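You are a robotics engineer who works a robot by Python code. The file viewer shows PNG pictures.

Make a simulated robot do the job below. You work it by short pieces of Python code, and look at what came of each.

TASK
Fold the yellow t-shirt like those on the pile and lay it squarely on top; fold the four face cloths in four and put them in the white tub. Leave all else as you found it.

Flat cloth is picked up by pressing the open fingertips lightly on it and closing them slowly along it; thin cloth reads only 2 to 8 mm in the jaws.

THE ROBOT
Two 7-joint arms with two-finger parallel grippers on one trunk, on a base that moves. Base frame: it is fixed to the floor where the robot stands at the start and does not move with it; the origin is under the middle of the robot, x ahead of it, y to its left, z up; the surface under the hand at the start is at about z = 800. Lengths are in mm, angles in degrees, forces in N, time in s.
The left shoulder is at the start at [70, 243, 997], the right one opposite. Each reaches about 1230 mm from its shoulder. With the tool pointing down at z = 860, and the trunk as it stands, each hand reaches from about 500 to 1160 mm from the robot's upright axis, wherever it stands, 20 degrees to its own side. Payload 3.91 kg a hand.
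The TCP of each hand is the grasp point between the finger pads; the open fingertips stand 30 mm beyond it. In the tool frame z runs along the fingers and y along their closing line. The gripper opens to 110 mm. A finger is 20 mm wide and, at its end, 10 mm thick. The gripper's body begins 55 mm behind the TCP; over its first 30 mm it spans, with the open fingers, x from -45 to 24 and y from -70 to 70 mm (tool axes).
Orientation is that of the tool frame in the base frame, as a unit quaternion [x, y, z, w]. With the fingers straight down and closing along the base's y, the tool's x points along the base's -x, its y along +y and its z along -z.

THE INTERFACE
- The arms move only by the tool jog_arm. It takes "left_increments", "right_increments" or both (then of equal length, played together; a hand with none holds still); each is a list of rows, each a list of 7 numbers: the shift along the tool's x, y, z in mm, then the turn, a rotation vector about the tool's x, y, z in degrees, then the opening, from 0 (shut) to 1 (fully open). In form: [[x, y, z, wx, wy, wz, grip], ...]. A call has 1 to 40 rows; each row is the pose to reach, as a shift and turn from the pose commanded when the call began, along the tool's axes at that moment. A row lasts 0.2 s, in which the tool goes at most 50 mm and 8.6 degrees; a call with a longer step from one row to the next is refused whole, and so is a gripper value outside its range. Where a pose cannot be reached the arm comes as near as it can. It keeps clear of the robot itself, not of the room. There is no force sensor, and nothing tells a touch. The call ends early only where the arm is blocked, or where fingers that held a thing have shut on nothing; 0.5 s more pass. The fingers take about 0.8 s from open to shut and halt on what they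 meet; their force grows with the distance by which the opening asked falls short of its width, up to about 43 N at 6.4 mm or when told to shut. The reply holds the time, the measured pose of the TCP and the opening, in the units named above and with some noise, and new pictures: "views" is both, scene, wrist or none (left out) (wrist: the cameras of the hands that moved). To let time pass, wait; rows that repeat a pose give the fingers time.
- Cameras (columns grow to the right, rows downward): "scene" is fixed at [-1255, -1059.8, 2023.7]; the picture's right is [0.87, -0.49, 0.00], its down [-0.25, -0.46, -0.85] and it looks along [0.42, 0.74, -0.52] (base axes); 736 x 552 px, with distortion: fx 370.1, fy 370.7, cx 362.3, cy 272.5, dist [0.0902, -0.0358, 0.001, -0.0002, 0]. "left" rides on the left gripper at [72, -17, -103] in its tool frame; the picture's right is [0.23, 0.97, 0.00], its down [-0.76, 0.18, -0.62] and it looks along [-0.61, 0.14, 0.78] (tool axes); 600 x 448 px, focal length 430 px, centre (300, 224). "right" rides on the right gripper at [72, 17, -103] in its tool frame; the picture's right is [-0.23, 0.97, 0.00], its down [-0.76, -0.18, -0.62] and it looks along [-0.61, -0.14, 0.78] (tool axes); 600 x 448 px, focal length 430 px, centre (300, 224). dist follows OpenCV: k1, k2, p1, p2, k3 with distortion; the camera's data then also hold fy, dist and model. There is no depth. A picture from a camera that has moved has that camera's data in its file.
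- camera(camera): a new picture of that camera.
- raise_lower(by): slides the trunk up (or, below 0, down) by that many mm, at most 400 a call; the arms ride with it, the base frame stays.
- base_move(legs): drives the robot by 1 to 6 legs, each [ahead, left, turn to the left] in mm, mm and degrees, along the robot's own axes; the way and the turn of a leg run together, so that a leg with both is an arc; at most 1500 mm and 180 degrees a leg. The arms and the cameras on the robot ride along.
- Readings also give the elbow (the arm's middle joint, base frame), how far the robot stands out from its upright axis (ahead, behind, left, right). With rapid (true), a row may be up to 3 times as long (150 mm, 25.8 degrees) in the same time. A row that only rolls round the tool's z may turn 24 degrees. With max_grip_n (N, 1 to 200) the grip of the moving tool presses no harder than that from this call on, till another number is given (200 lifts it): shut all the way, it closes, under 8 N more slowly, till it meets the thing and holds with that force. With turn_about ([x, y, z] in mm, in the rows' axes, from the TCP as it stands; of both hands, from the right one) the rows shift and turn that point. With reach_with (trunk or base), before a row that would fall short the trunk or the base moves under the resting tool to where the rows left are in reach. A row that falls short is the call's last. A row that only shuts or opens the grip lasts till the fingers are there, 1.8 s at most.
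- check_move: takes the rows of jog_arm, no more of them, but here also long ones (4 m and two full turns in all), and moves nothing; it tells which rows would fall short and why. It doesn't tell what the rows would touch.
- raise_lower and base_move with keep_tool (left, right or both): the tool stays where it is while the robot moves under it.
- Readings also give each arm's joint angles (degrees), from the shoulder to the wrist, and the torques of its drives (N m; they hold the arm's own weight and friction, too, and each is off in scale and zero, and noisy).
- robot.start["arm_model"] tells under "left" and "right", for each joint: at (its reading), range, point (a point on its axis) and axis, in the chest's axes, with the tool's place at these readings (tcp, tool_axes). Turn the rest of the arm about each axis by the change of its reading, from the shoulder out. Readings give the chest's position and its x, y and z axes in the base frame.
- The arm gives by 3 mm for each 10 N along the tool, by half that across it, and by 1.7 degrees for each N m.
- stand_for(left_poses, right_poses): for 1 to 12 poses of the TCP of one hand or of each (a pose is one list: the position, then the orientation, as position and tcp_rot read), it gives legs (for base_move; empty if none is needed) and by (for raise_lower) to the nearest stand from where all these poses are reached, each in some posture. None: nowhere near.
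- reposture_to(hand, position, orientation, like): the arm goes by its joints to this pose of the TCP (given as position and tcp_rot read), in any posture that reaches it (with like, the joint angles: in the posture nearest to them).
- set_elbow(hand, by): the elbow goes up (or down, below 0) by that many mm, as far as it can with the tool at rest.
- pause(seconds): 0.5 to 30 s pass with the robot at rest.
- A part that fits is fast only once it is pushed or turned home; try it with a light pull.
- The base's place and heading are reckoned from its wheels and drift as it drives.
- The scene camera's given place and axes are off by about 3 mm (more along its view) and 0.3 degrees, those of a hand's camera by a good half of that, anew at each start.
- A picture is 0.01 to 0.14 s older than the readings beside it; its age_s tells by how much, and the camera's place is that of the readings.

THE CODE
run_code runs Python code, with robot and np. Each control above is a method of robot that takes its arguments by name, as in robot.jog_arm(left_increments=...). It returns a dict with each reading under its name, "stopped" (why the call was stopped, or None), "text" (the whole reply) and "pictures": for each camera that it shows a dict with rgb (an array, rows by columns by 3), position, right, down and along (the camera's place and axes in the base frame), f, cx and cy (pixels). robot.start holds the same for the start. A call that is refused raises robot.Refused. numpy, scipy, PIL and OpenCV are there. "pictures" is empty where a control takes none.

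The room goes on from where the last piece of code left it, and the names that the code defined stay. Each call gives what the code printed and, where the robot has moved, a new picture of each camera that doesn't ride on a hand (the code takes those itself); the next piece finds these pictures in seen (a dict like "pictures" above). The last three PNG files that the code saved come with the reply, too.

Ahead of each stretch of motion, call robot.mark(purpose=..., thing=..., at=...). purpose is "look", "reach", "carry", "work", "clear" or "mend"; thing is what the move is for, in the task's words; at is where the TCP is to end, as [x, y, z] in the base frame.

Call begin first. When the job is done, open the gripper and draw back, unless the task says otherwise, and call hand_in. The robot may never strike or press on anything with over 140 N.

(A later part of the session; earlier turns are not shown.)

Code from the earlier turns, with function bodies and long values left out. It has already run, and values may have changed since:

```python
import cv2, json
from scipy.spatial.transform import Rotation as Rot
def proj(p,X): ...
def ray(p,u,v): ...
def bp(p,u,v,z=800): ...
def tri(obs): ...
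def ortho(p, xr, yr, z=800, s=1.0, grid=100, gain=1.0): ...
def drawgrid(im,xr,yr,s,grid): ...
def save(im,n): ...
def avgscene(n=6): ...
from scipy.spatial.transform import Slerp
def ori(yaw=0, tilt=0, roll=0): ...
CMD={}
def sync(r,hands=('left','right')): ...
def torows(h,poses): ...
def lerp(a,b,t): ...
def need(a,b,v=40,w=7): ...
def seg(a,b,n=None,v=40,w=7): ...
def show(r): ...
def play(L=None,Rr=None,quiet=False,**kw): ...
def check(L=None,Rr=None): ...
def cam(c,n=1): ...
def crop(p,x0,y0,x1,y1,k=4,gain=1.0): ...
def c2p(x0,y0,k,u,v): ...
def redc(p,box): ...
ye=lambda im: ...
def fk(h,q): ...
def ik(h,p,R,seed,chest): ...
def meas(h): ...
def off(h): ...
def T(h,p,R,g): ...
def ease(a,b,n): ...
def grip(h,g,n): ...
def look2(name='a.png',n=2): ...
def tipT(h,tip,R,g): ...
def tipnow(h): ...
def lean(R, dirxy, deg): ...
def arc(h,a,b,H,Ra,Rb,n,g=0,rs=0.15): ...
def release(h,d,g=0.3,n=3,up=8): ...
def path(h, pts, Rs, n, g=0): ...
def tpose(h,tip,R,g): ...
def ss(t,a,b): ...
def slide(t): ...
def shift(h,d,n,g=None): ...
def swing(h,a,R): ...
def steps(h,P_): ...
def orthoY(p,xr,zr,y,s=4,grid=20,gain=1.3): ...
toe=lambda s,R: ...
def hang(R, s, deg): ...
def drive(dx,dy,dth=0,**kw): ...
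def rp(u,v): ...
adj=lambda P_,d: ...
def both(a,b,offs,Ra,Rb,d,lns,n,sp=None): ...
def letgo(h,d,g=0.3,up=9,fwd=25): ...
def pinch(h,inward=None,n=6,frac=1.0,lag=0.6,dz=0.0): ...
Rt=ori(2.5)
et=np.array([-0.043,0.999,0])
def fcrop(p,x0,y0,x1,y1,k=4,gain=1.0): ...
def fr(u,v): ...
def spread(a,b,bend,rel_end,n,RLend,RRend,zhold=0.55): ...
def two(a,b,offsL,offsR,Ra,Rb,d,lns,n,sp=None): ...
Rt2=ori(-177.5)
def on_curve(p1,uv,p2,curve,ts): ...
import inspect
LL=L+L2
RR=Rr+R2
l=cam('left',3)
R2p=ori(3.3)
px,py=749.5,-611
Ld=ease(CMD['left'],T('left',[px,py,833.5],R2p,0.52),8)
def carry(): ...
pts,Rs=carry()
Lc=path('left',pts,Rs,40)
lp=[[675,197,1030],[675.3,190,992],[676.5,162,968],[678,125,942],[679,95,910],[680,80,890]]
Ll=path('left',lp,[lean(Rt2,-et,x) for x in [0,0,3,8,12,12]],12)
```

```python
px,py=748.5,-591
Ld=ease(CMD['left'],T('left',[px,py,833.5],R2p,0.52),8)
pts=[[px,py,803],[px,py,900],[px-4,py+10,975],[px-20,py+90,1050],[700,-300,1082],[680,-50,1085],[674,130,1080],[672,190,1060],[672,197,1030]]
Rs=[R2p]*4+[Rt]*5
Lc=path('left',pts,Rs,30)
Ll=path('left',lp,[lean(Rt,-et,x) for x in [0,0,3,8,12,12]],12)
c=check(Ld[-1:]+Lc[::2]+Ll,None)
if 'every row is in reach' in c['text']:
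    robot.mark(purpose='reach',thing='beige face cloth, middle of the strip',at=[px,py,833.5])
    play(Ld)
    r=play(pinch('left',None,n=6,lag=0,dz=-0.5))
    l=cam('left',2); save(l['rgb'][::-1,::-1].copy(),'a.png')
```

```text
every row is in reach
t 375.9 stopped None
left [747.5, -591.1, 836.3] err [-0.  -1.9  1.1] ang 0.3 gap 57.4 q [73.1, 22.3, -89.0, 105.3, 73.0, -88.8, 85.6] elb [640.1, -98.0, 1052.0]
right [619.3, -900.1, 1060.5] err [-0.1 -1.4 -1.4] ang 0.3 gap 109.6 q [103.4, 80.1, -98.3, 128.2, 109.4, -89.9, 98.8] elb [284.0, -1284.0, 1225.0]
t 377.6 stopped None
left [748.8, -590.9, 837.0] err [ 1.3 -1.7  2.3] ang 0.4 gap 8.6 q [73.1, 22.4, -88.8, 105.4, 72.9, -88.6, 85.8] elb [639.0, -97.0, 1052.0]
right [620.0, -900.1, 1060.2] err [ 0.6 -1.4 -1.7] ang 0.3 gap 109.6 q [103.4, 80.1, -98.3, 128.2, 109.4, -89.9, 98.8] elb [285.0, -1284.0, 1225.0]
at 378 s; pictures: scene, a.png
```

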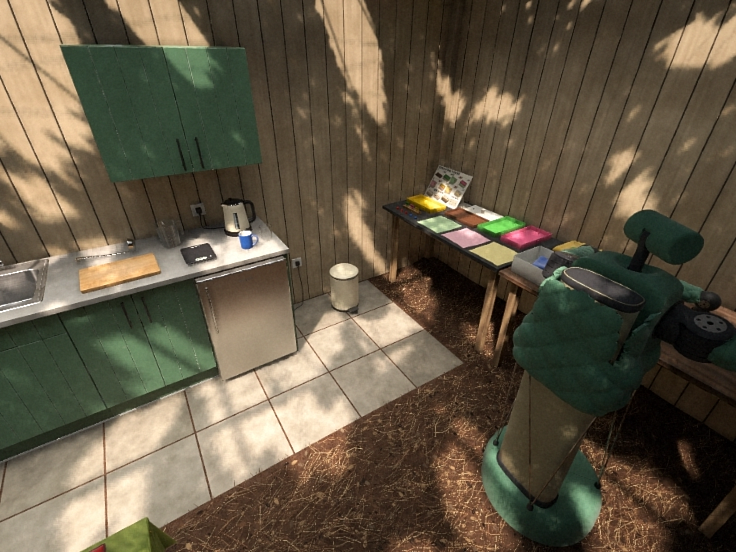

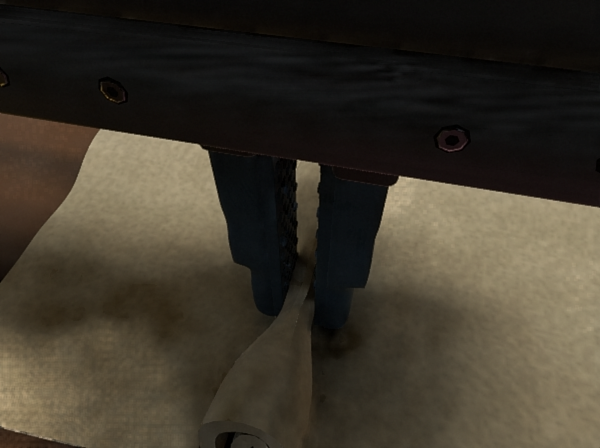

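```python
pts=[[px,py,803],[px,py,900],[px-4,py+10,975],[px-20,py+90,1050],[700,-300,1082],[680,-50,1085],[674,110,1082],[672,170,1066],[672,194,1035]]
Rs=[R2p]*4+[Rt]*5
from scipy.interpolate import PchipInterpolator as PI
P=np.array(pts,float); d_=np.r_[0,np.cumsum(np.linalg.norm(np.diff(P,axis=0),axis=1))]; tot=d_[-1]; f=PI(d_/tot,P); sl_=Slerp(d_/tot,Rot.concatenate(Rs))
n=34; v=np.minimum(1,np.minimum(0.3+np.arange(n)*0.075,0.22+np.arange(n)[::-1]*0.1)); ts=np.cumsum(v)/v.sum()
Lc=[tipT('left',f(t),sl_(min(t,1.0)),0) for t in ts]
print(steps('left',Lc))
robot.mark(purpose='carry',thing='beige face cloth, to the white tub',at=[672,194,1065])
play(Lc)
l=cam('left',3); save(np.clip(l['rgb'][::-1,::-1]*1.2,0,255).astype(np.uint8),'a.png')
save(ortho(l,(520,820),(-40,300),865,2.2,50,1.2),'b.png')
```

```text
(np.float64(39.64668068073886), np.float64(0.1447209463535698))
t 385.4 stopped None
left [671.4, 194.3, 1065.3] err [ 0.4 -1.5 -1.4] ang 0.2 gap 8.4 q [80.1, 90.8, -73.7, 104.2, 91.6, -96.0, 15.5] elb [173.0, 268.0, 1205.0]
right [620.0, -898.0, 1061.0] err [ 0.6  0.7 -0.9] ang 0.1 gap 109.6 q [104.2, 80.1, -99.3, 127.8, 109.5, -89.8, 98.3] elb [284.0, -1284.0, 1226.0]
at 386 s; pictures: scene, a.png, b.png
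```

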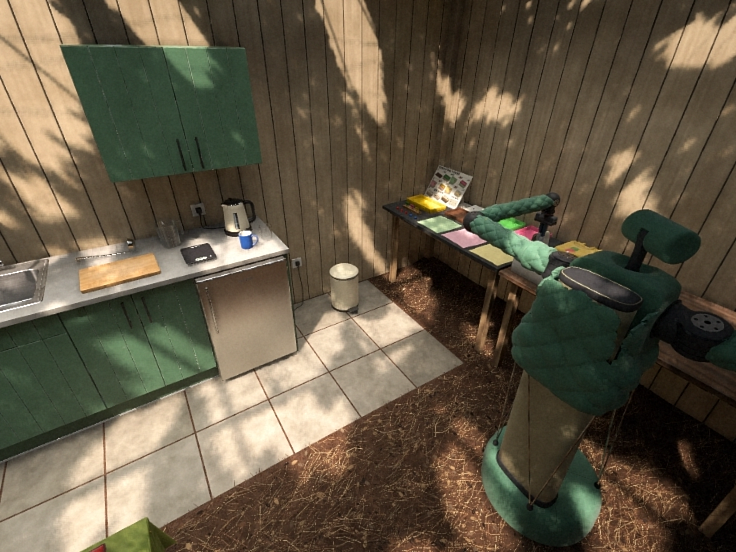

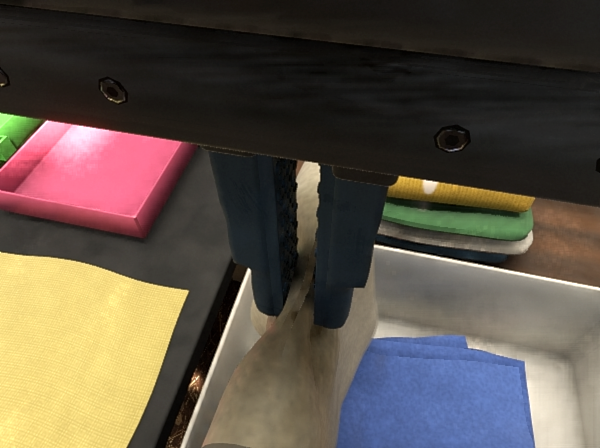

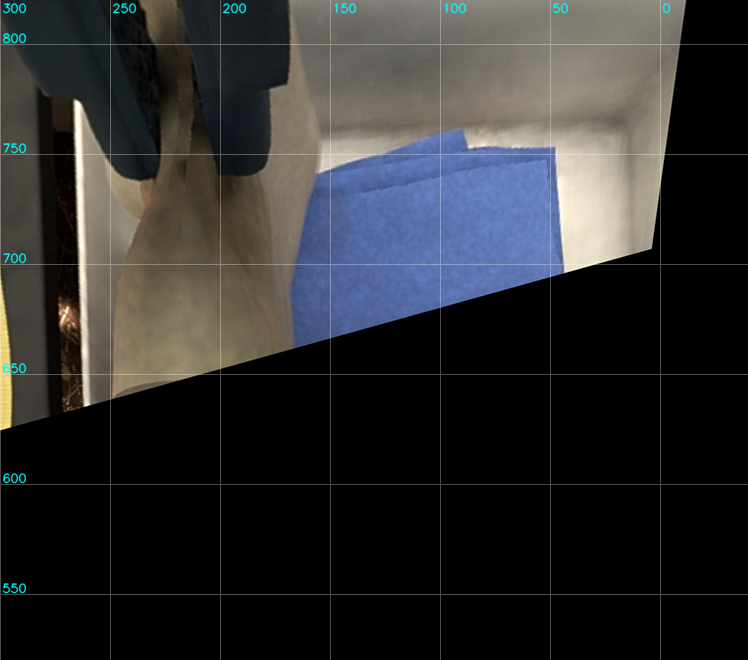

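```python
OFF={'left':off('left'),'right':off('right')}
a=tipnow('left')
lp=[a,[672,206,1016],[672,211,998],[673,196,977],[675,150,950],[677,105,917],[678,70,893]]
Ll=path('left',lp,[lean(Rt,-et,x) for x in [0,0,0,2,8,13,15]],15)
print(steps('left',Ll))
c=check(Ll,None)
if 'every row is in reach' in c['text']:
    robot.mark(purpose='carry',thing='beige face cloth, laid on the stack in the white tub',at=[678,62,922])
    play(Ll)
    l=cam('left',3); save(np.clip(l['rgb'][::-1,::-1]*1.2,0,255).astype(np.uint8),'a.png')
    save(ortho(l,(520,820),(-40,300),875,2.2,50,1.2),'b.png')
```

```text
(np.float64(15.752635863519123), np.float64(1.6393677737058123))
every row is in reach
t 392.1 stopped None
left [678.8, 62.2, 922.0] err [ 0.8 -1.6 -1.4] ang 0.2 gap 8.4 q [73.5, 83.0, -82.7, 117.3, 72.0, -91.5, 37.2] elb [243.0, 260.0, 1176.0]
right [620.1, -898.5, 1060.8] err [ 0.7  0.2 -1.1] ang 0.2 gap 109.6 q [104.2, 80.2, -99.3, 127.9, 109.5, -89.7, 98.3] elb [284.0, -1284.0, 1226.0]
at 392 s; pictures: scene, a.png, b.png
```

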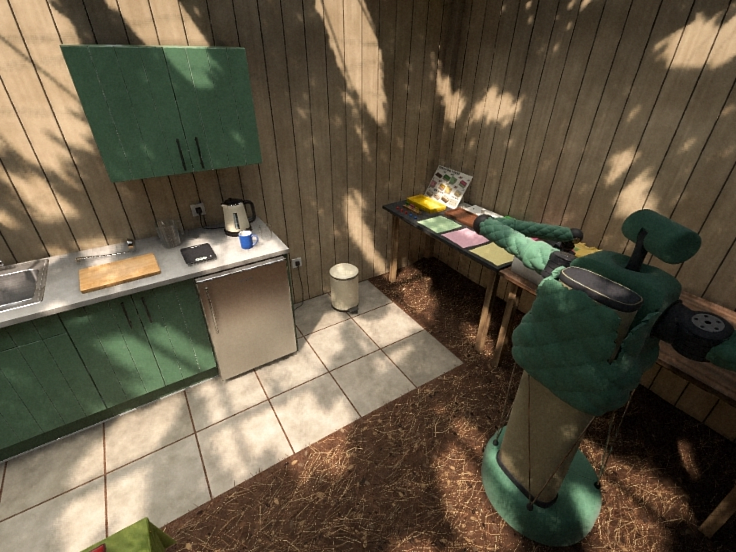

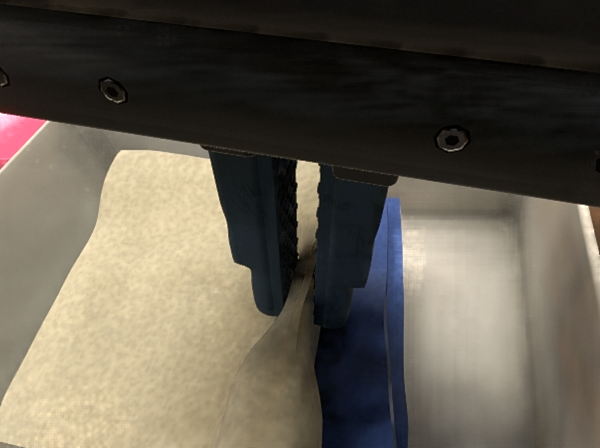

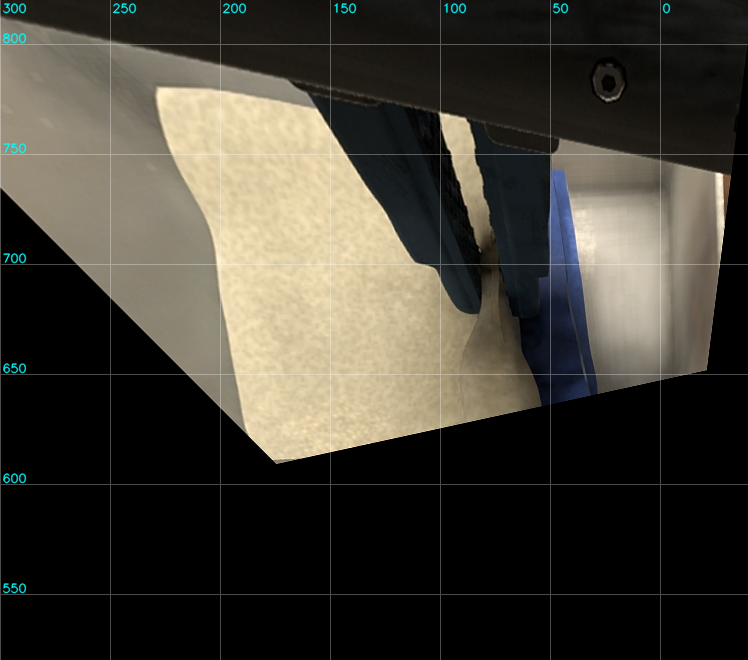

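```python
p,R,g=CMD['left']
Lr=seg(CMD['left'],[p-et*25+[0,0,8],R,0.42],6)
up1=[Lr[-1][0]+[0,0,70],lean(Rt,-et,10),0.42]
Lu=seg(Lr[-1],up1,4)
end=T('left',[615,105,1075],ori(0,4),1.0)
Lv=ease(up1,end,8)
LL=Lr+Lu+Lv
print(steps('left',LL))
c=check(LL,None)
if 'every row is in reach' in c['text']:
    robot.mark(purpose='clear',thing='beige face cloth',at=[615,105,1075])
    play(LL)
    l=cam('left',4); save(np.clip(l['rgb'][::-1,::-1]*1.2,0,255).astype(np.uint8),'a.png')
    save(ortho(l,(520,820),(-40,300),885,2.4,50,1.2),'b.png')
```

```text
(np.float64(23.381977844646688), np.float64(2.1415104126104603))
every row is in reach
t 396.7 stopped None
left [615.1, 104.5, 1074.9] err [ 0.5 -2.  -1.5] ang 0.4 gap 109.1 q [79.2, 93.1, -71.7, 117.0, 95.2, -99.6, 23.9] elb [152.0, 269.0, 1211.0]
right [620.1, -898.2, 1060.8] err [ 0.7  0.5 -1.1] ang 0.1 gap 109.6 q [104.2, 80.1, -99.4, 127.7, 109.5, -89.7, 98.2] elb [284.0, -1284.0, 1226.0]
at 397 s; pictures: scene, a.png, b.png
```

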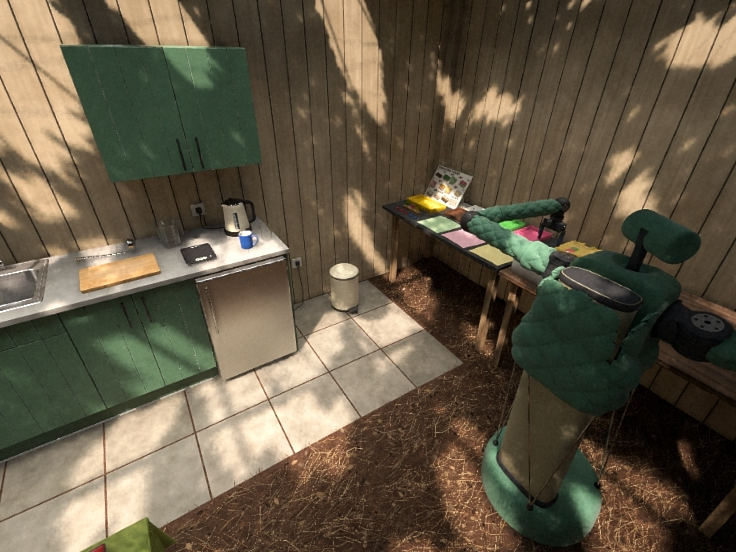

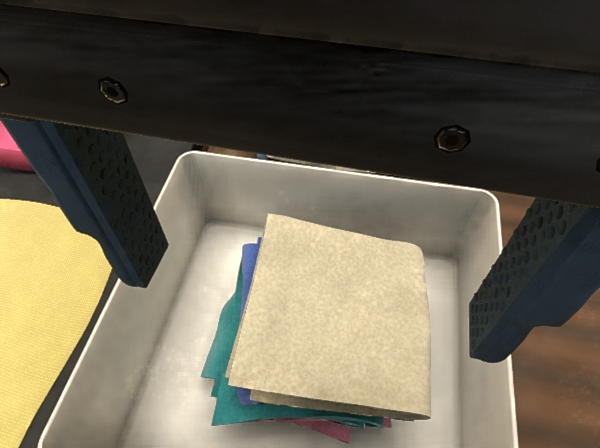

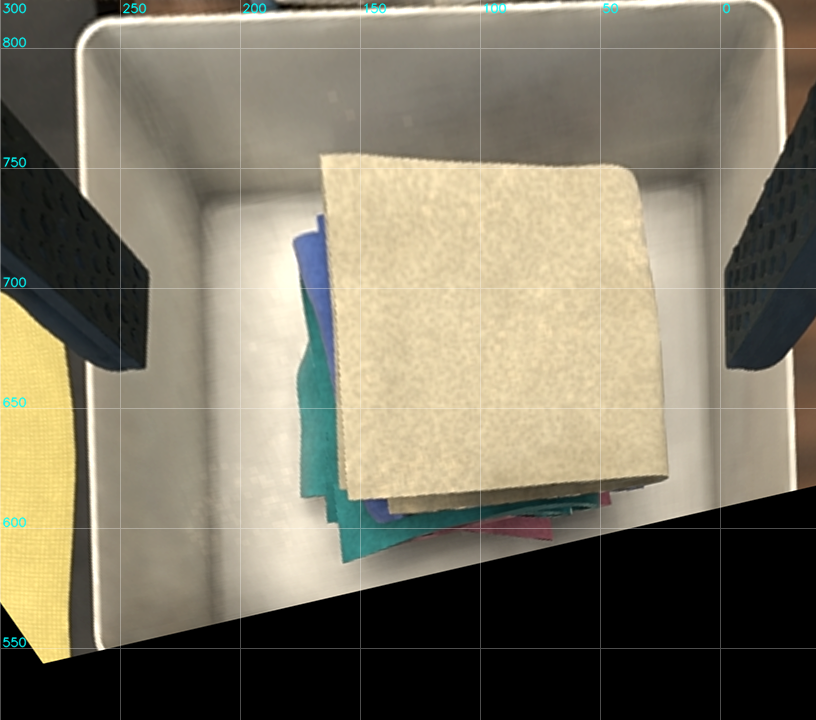

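```python
end=T('left',[590,130,1190],ori(0,-16),1.0)
Lv=ease(CMD['left'],end,7)
print(steps('left',Lv))
c=check(Lv,None)
if 'every row is in reach' in c['text']:
    l0=l
    robot.mark(purpose='clear',thing='white tub and pile',at=[590,130,1190])
    play(Lv)
    l=cam('left',4); save(cv2.resize(np.clip(l['rgb'][::-1,::-1]*1.2,0,255).astype(np.uint8),None,fx=2,fy=2,interpolation=cv2.INTER_CUBIC),'a.png')
    save(ortho(l,(560,1200),(-60,340),897,1.6,50,1.2),'b.png')
    s=avgscene(6); save(crop(s,380,150,660,330,4,1.2),'c.png')
```

```text
(np.float64(26.77195955764619), np.float64(4.450418679126289))
every row is in reach
t 398.3 stopped None
left [590.2, 129.3, 1190.3] err [ 0.6 -2.2 -1.1] ang 0.3 gap 109.1 q [88.5, 100.6, -67.4, 120.3, 95.7, -93.0, 20.0] elb [78.0, 264.0, 1215.0]
right [620.1, -898.2, 1060.9] err [ 0.7  0.5 -1. ] ang 0.1 gap 109.6 q [104.2, 80.0, -99.4, 127.6, 109.6, -89.8, 98.2] elb [285.0, -1283.0, 1225.0]
at 398 s; pictures: scene, a.png, b.png, c.png
```

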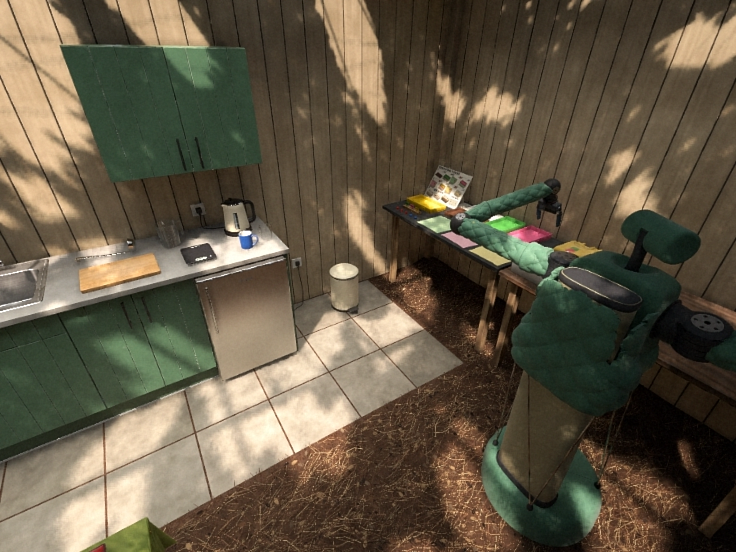

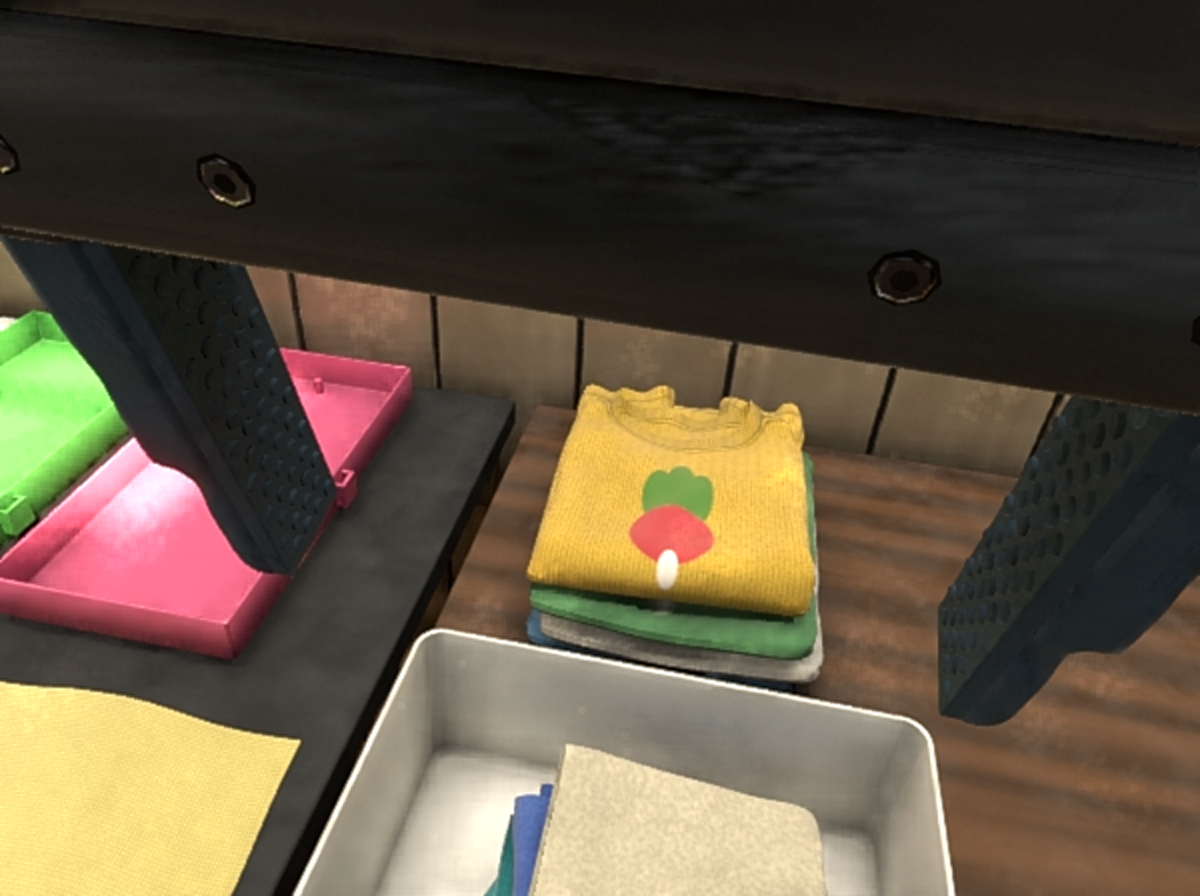

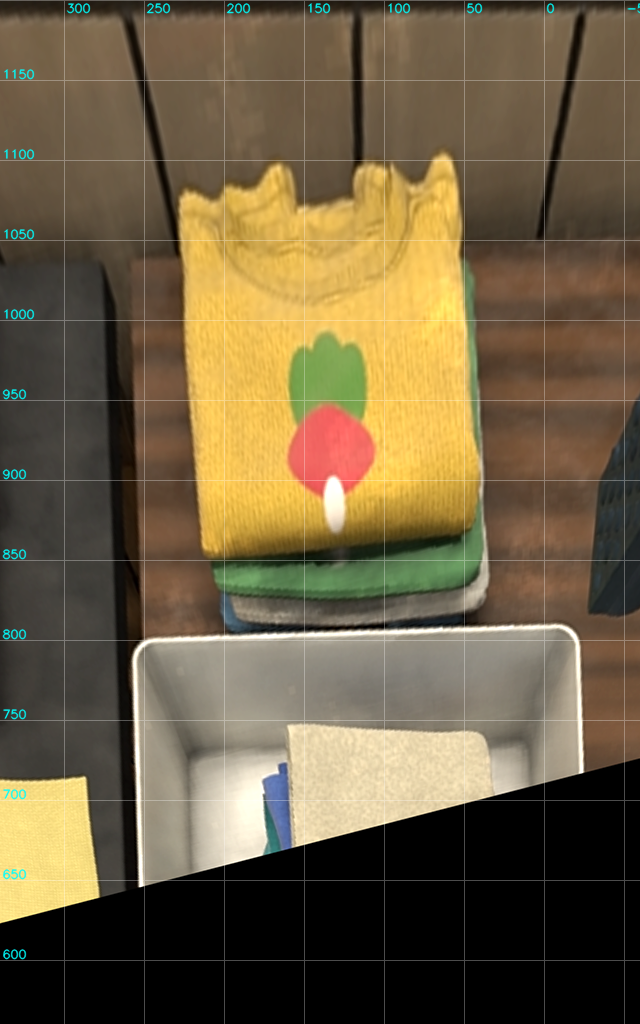

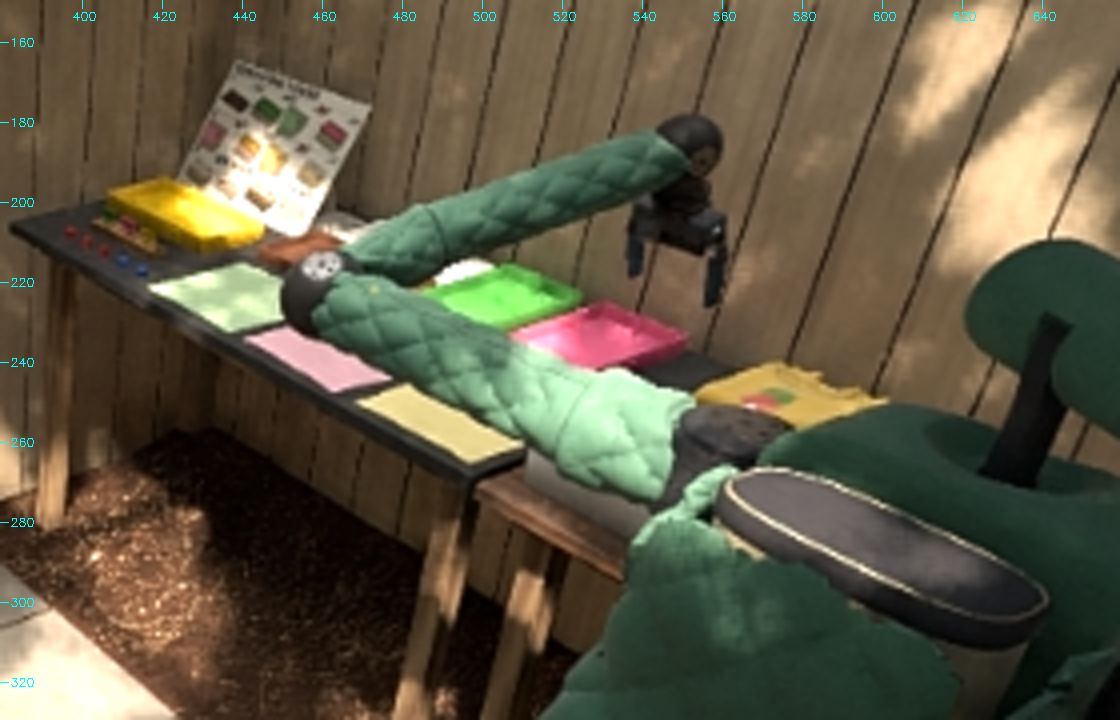

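```python
def ray(p,u,v):
    d=np.array(p['along'])+np.array(p['right'])*(u-p['cx'])/p['f']+np.array(p['down'])*(v-p['cy'])/p['f']; return np.array(p['position'],float),d/np.linalg.norm(d)
def tri2(obs):
    A=np.zeros((3,3));b_=np.zeros(3)
    for p,(u,v) in obs:
        o,d=ray(p,599-u,447-v); M=np.eye(3)-np.outer(d,d); A+=M; b_+=M@o
    return np.linalg.solve(A,b_)
print('beige far-left corner',tri2([(l0,(268,213.5)),(l,(283,372))]))
print('beige far-right fold',tri2([(l0,(419,246)),(l,(406,404))]))
print('rim far-left',tri2([(l0,(185,152)),(l,(213,315.5))]))
rr=cam('right',2); save(rr['rgb'][::-1,::-1].copy(),'a.png')
```

```text
beige far-left corner [731.8654292  157.27036725 918.58344709]
beige far-right fold [716.42617647  45.9636681  935.8754025 ]
rim far-left [786.29045664 248.90063108 910.109853  ]
at 398 s; pictures: a.png
```

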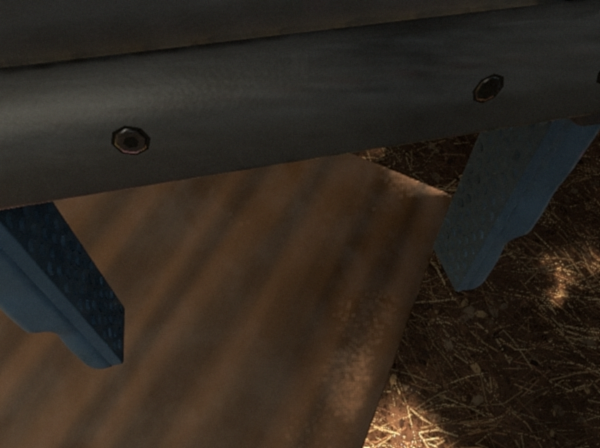

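```python
ray_=ray
def ray(p,u,v): return ray_(p,u,v)[1]
l1=l
end=T('left',[590,-110,1090],ori(45,-18),1.0)
Lv=ease(CMD['left'],end,10)
print(steps('left',Lv))
c=check(Lv,None)
if 'every row is in reach' in c['text']:
    robot.mark(purpose='look',thing='face cloths in the white tub, height against the rim',at=[590,-110,1090])
    play(Lv)
    l2=cam('left',4); save(cv2.resize(np.clip(l2['rgb'][::-1,::-1]*1.2,0,255).astype(np.uint8),None,fx=2,fy=2,interpolation=cv2.INTER_CUBIC),'a.png')
    save(cv2.resize(np.clip(l0['rgb'][::-1,::-1]*1.2,0,255).astype(np.uint8),None,fx=2,fy=2,interpolation=cv2.INTER_CUBIC),'b.png')
    s=avgscene(6); save(crop(s,480,210,620,310,7,1.2),'c.png')
```

```text
(np.float64(40.67296091046005), np.float64(7.04613935545427))
every row is in reach
t 401.5 stopped None
left [590.1, -109.6, 1090.0] err [ 0.5 -1.1 -1.4] ang 0.2 gap 109.1 q [83.7, 81.2, -72.2, 141.1, 80.4, -102.1, 101.5] elb [262.0, 257.0, 1199.0]
right [619.9, -899.2, 1060.6] err [ 0.5 -0.5 -1.3] ang 0.2 gap 109.6 q [103.3, 80.2, -98.5, 127.8, 109.4, -89.8, 98.3] elb [284.0, -1284.0, 1225.0]
at 402 s; pictures: scene, a.png, b.png, c.png
```

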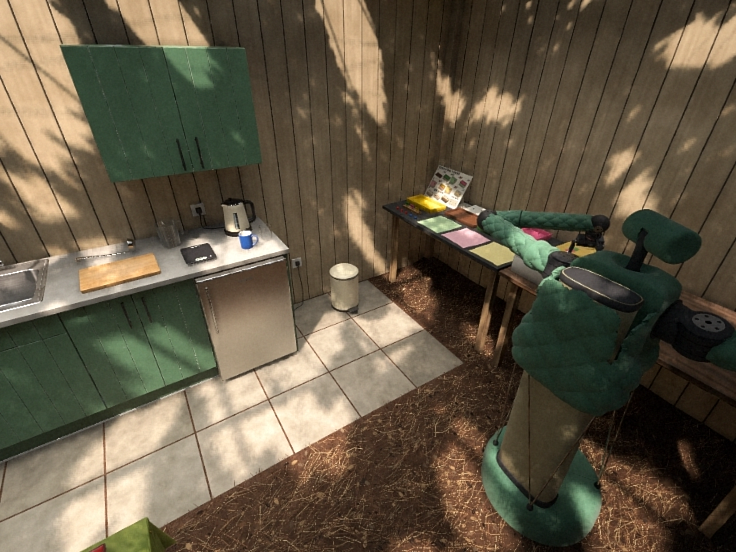

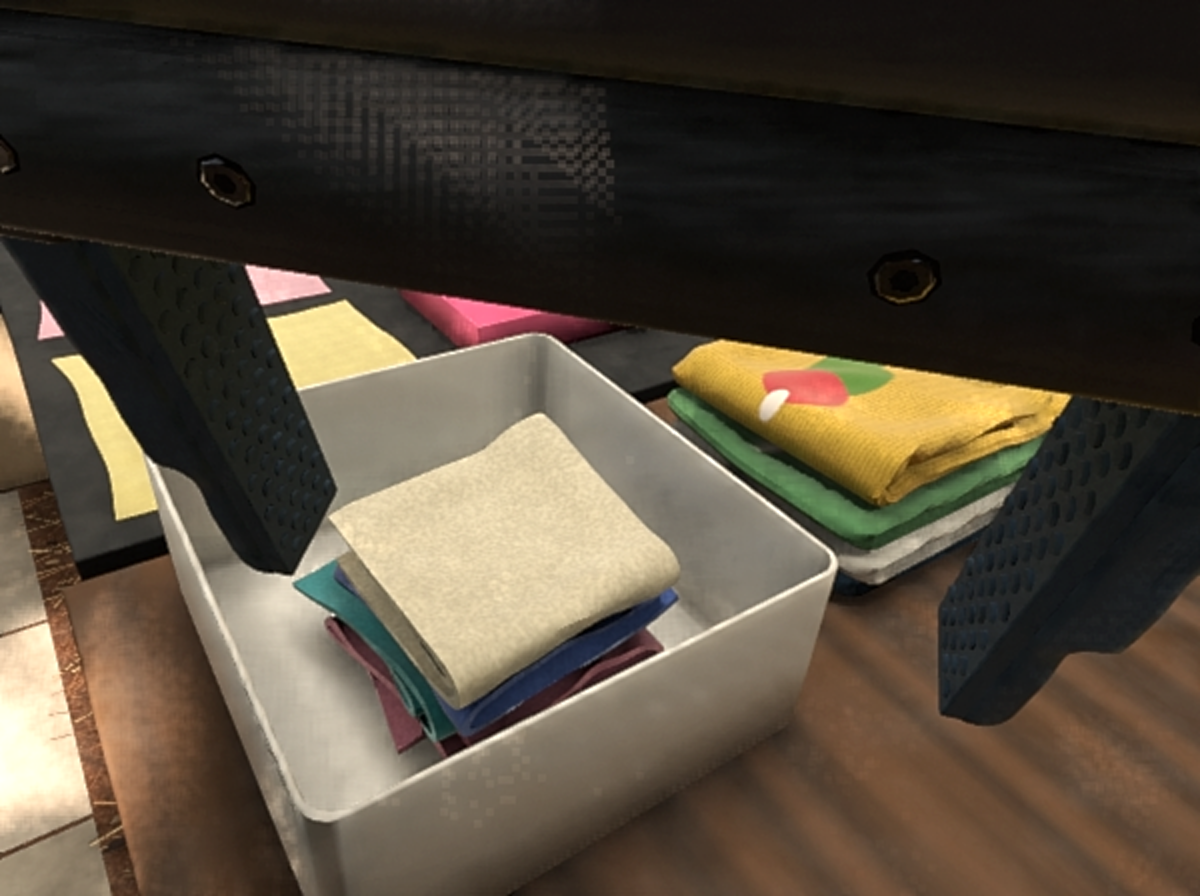

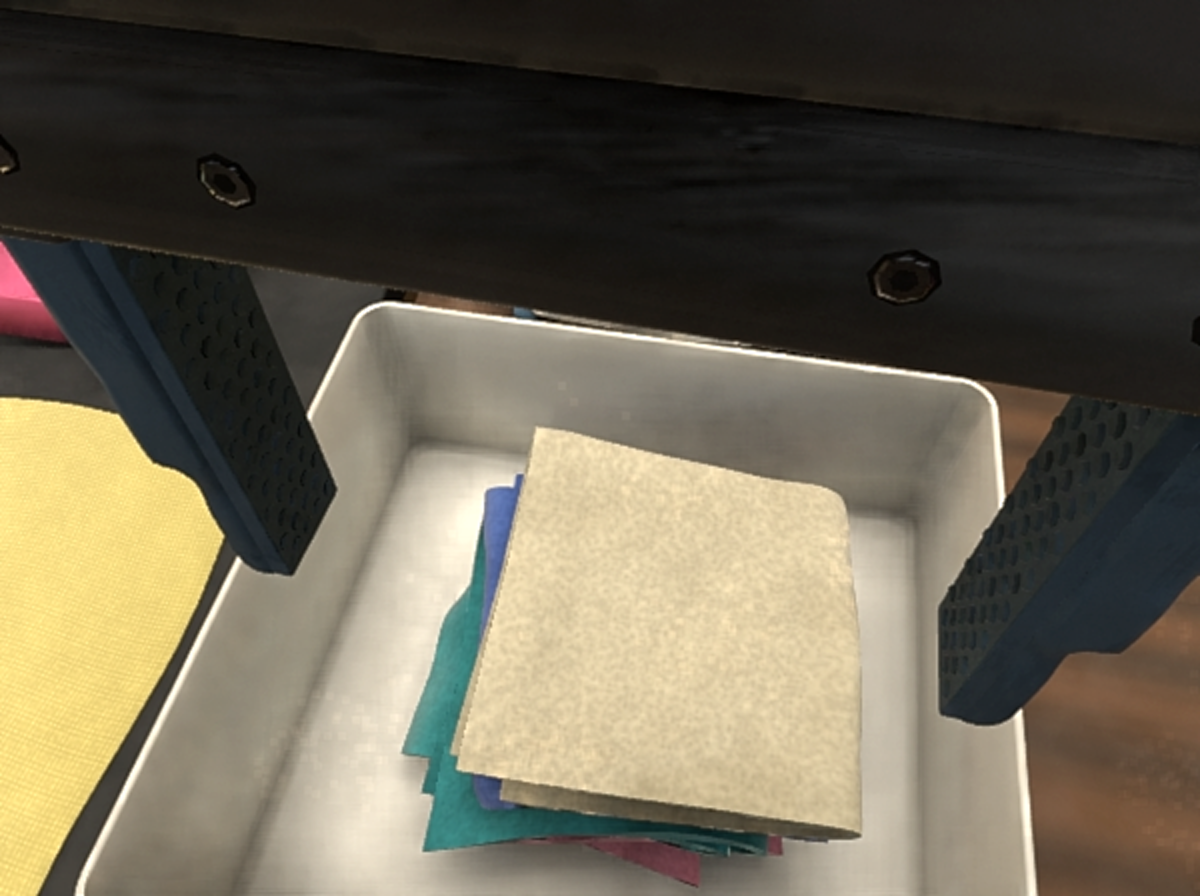

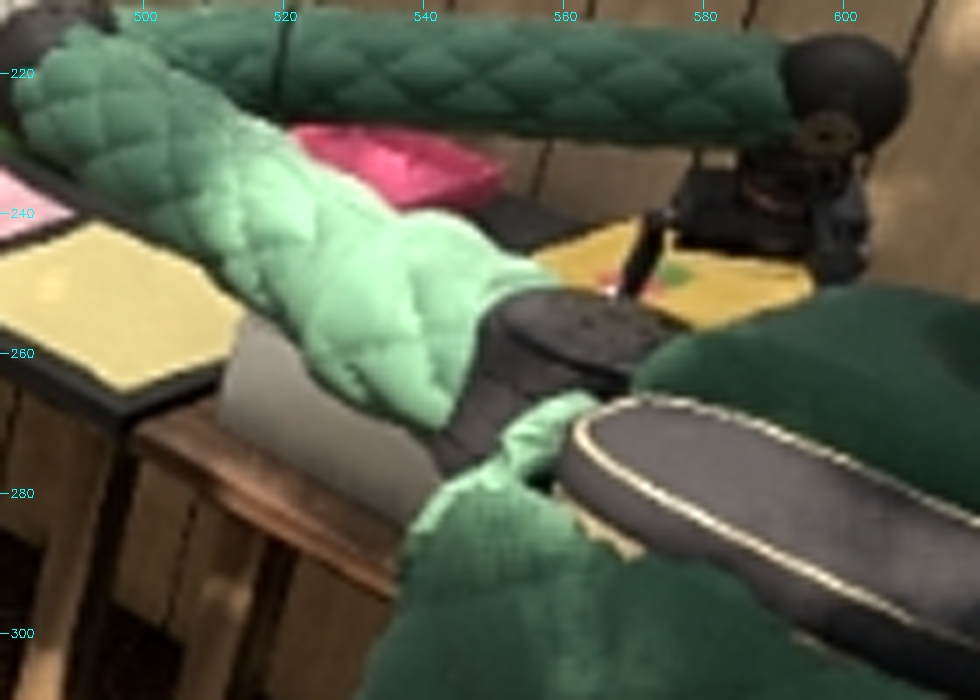

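```python
def t2(p0,p2):
    f=lambda q:fr((q[0]-0.5)/2,(q[1]-0.5)/2)
    X,e=tri([(l0,*f(p0)),(l2,*f(p2))]); return np.round(X,1),e
print('far-left',t2((536,427),(541,413)))
print('near-left',t2((457,769),(330,517)))
print('far-right',t2((834,493),(674,553)))
print('near-right',t2((860,834),(459,706)))
print('lower half near-left',t2((501,801),(337,560)))
print('rim far-left',t2((372,305),(542,335)))
print('rim far-right',t2((988,388),(835,562)))
```

```text
far-left (array([738.4, 159.5, 911.3]), [array([-0.4,  1.4]), array([ 0.8, -0.6])])
near-left (array([613.6, 153.8, 887.7]), [array([-1.1,  3.1]), array([ 2. , -0.8])])
far-right (array([744.1,  40.9, 896.1]), [array([-0.7,  2.4]), array([ 1.6, -1.3])])
near-right (array([623.3,  20.9, 880.8]), [array([-0.2,  0.9]), array([ 0.6, -0.3])])
lower half near-left (array([610.4, 139.2, 871.7]), [array([-1.1,  3.3]), array([ 2.2, -0.8])])
rim far-left (array([790.7, 250.3, 907.1]), [array([-0.3,  1.3]), array([ 0.7, -0.6])])
rim far-right (array([795. , -12.6, 912. ]), [array([-0.2,  0.6]), array([ 0.5, -0.4])])
at 402 s; pictures: none, as the robot has not moved
```

Request:
hand_in()

```text
Handed in.
```

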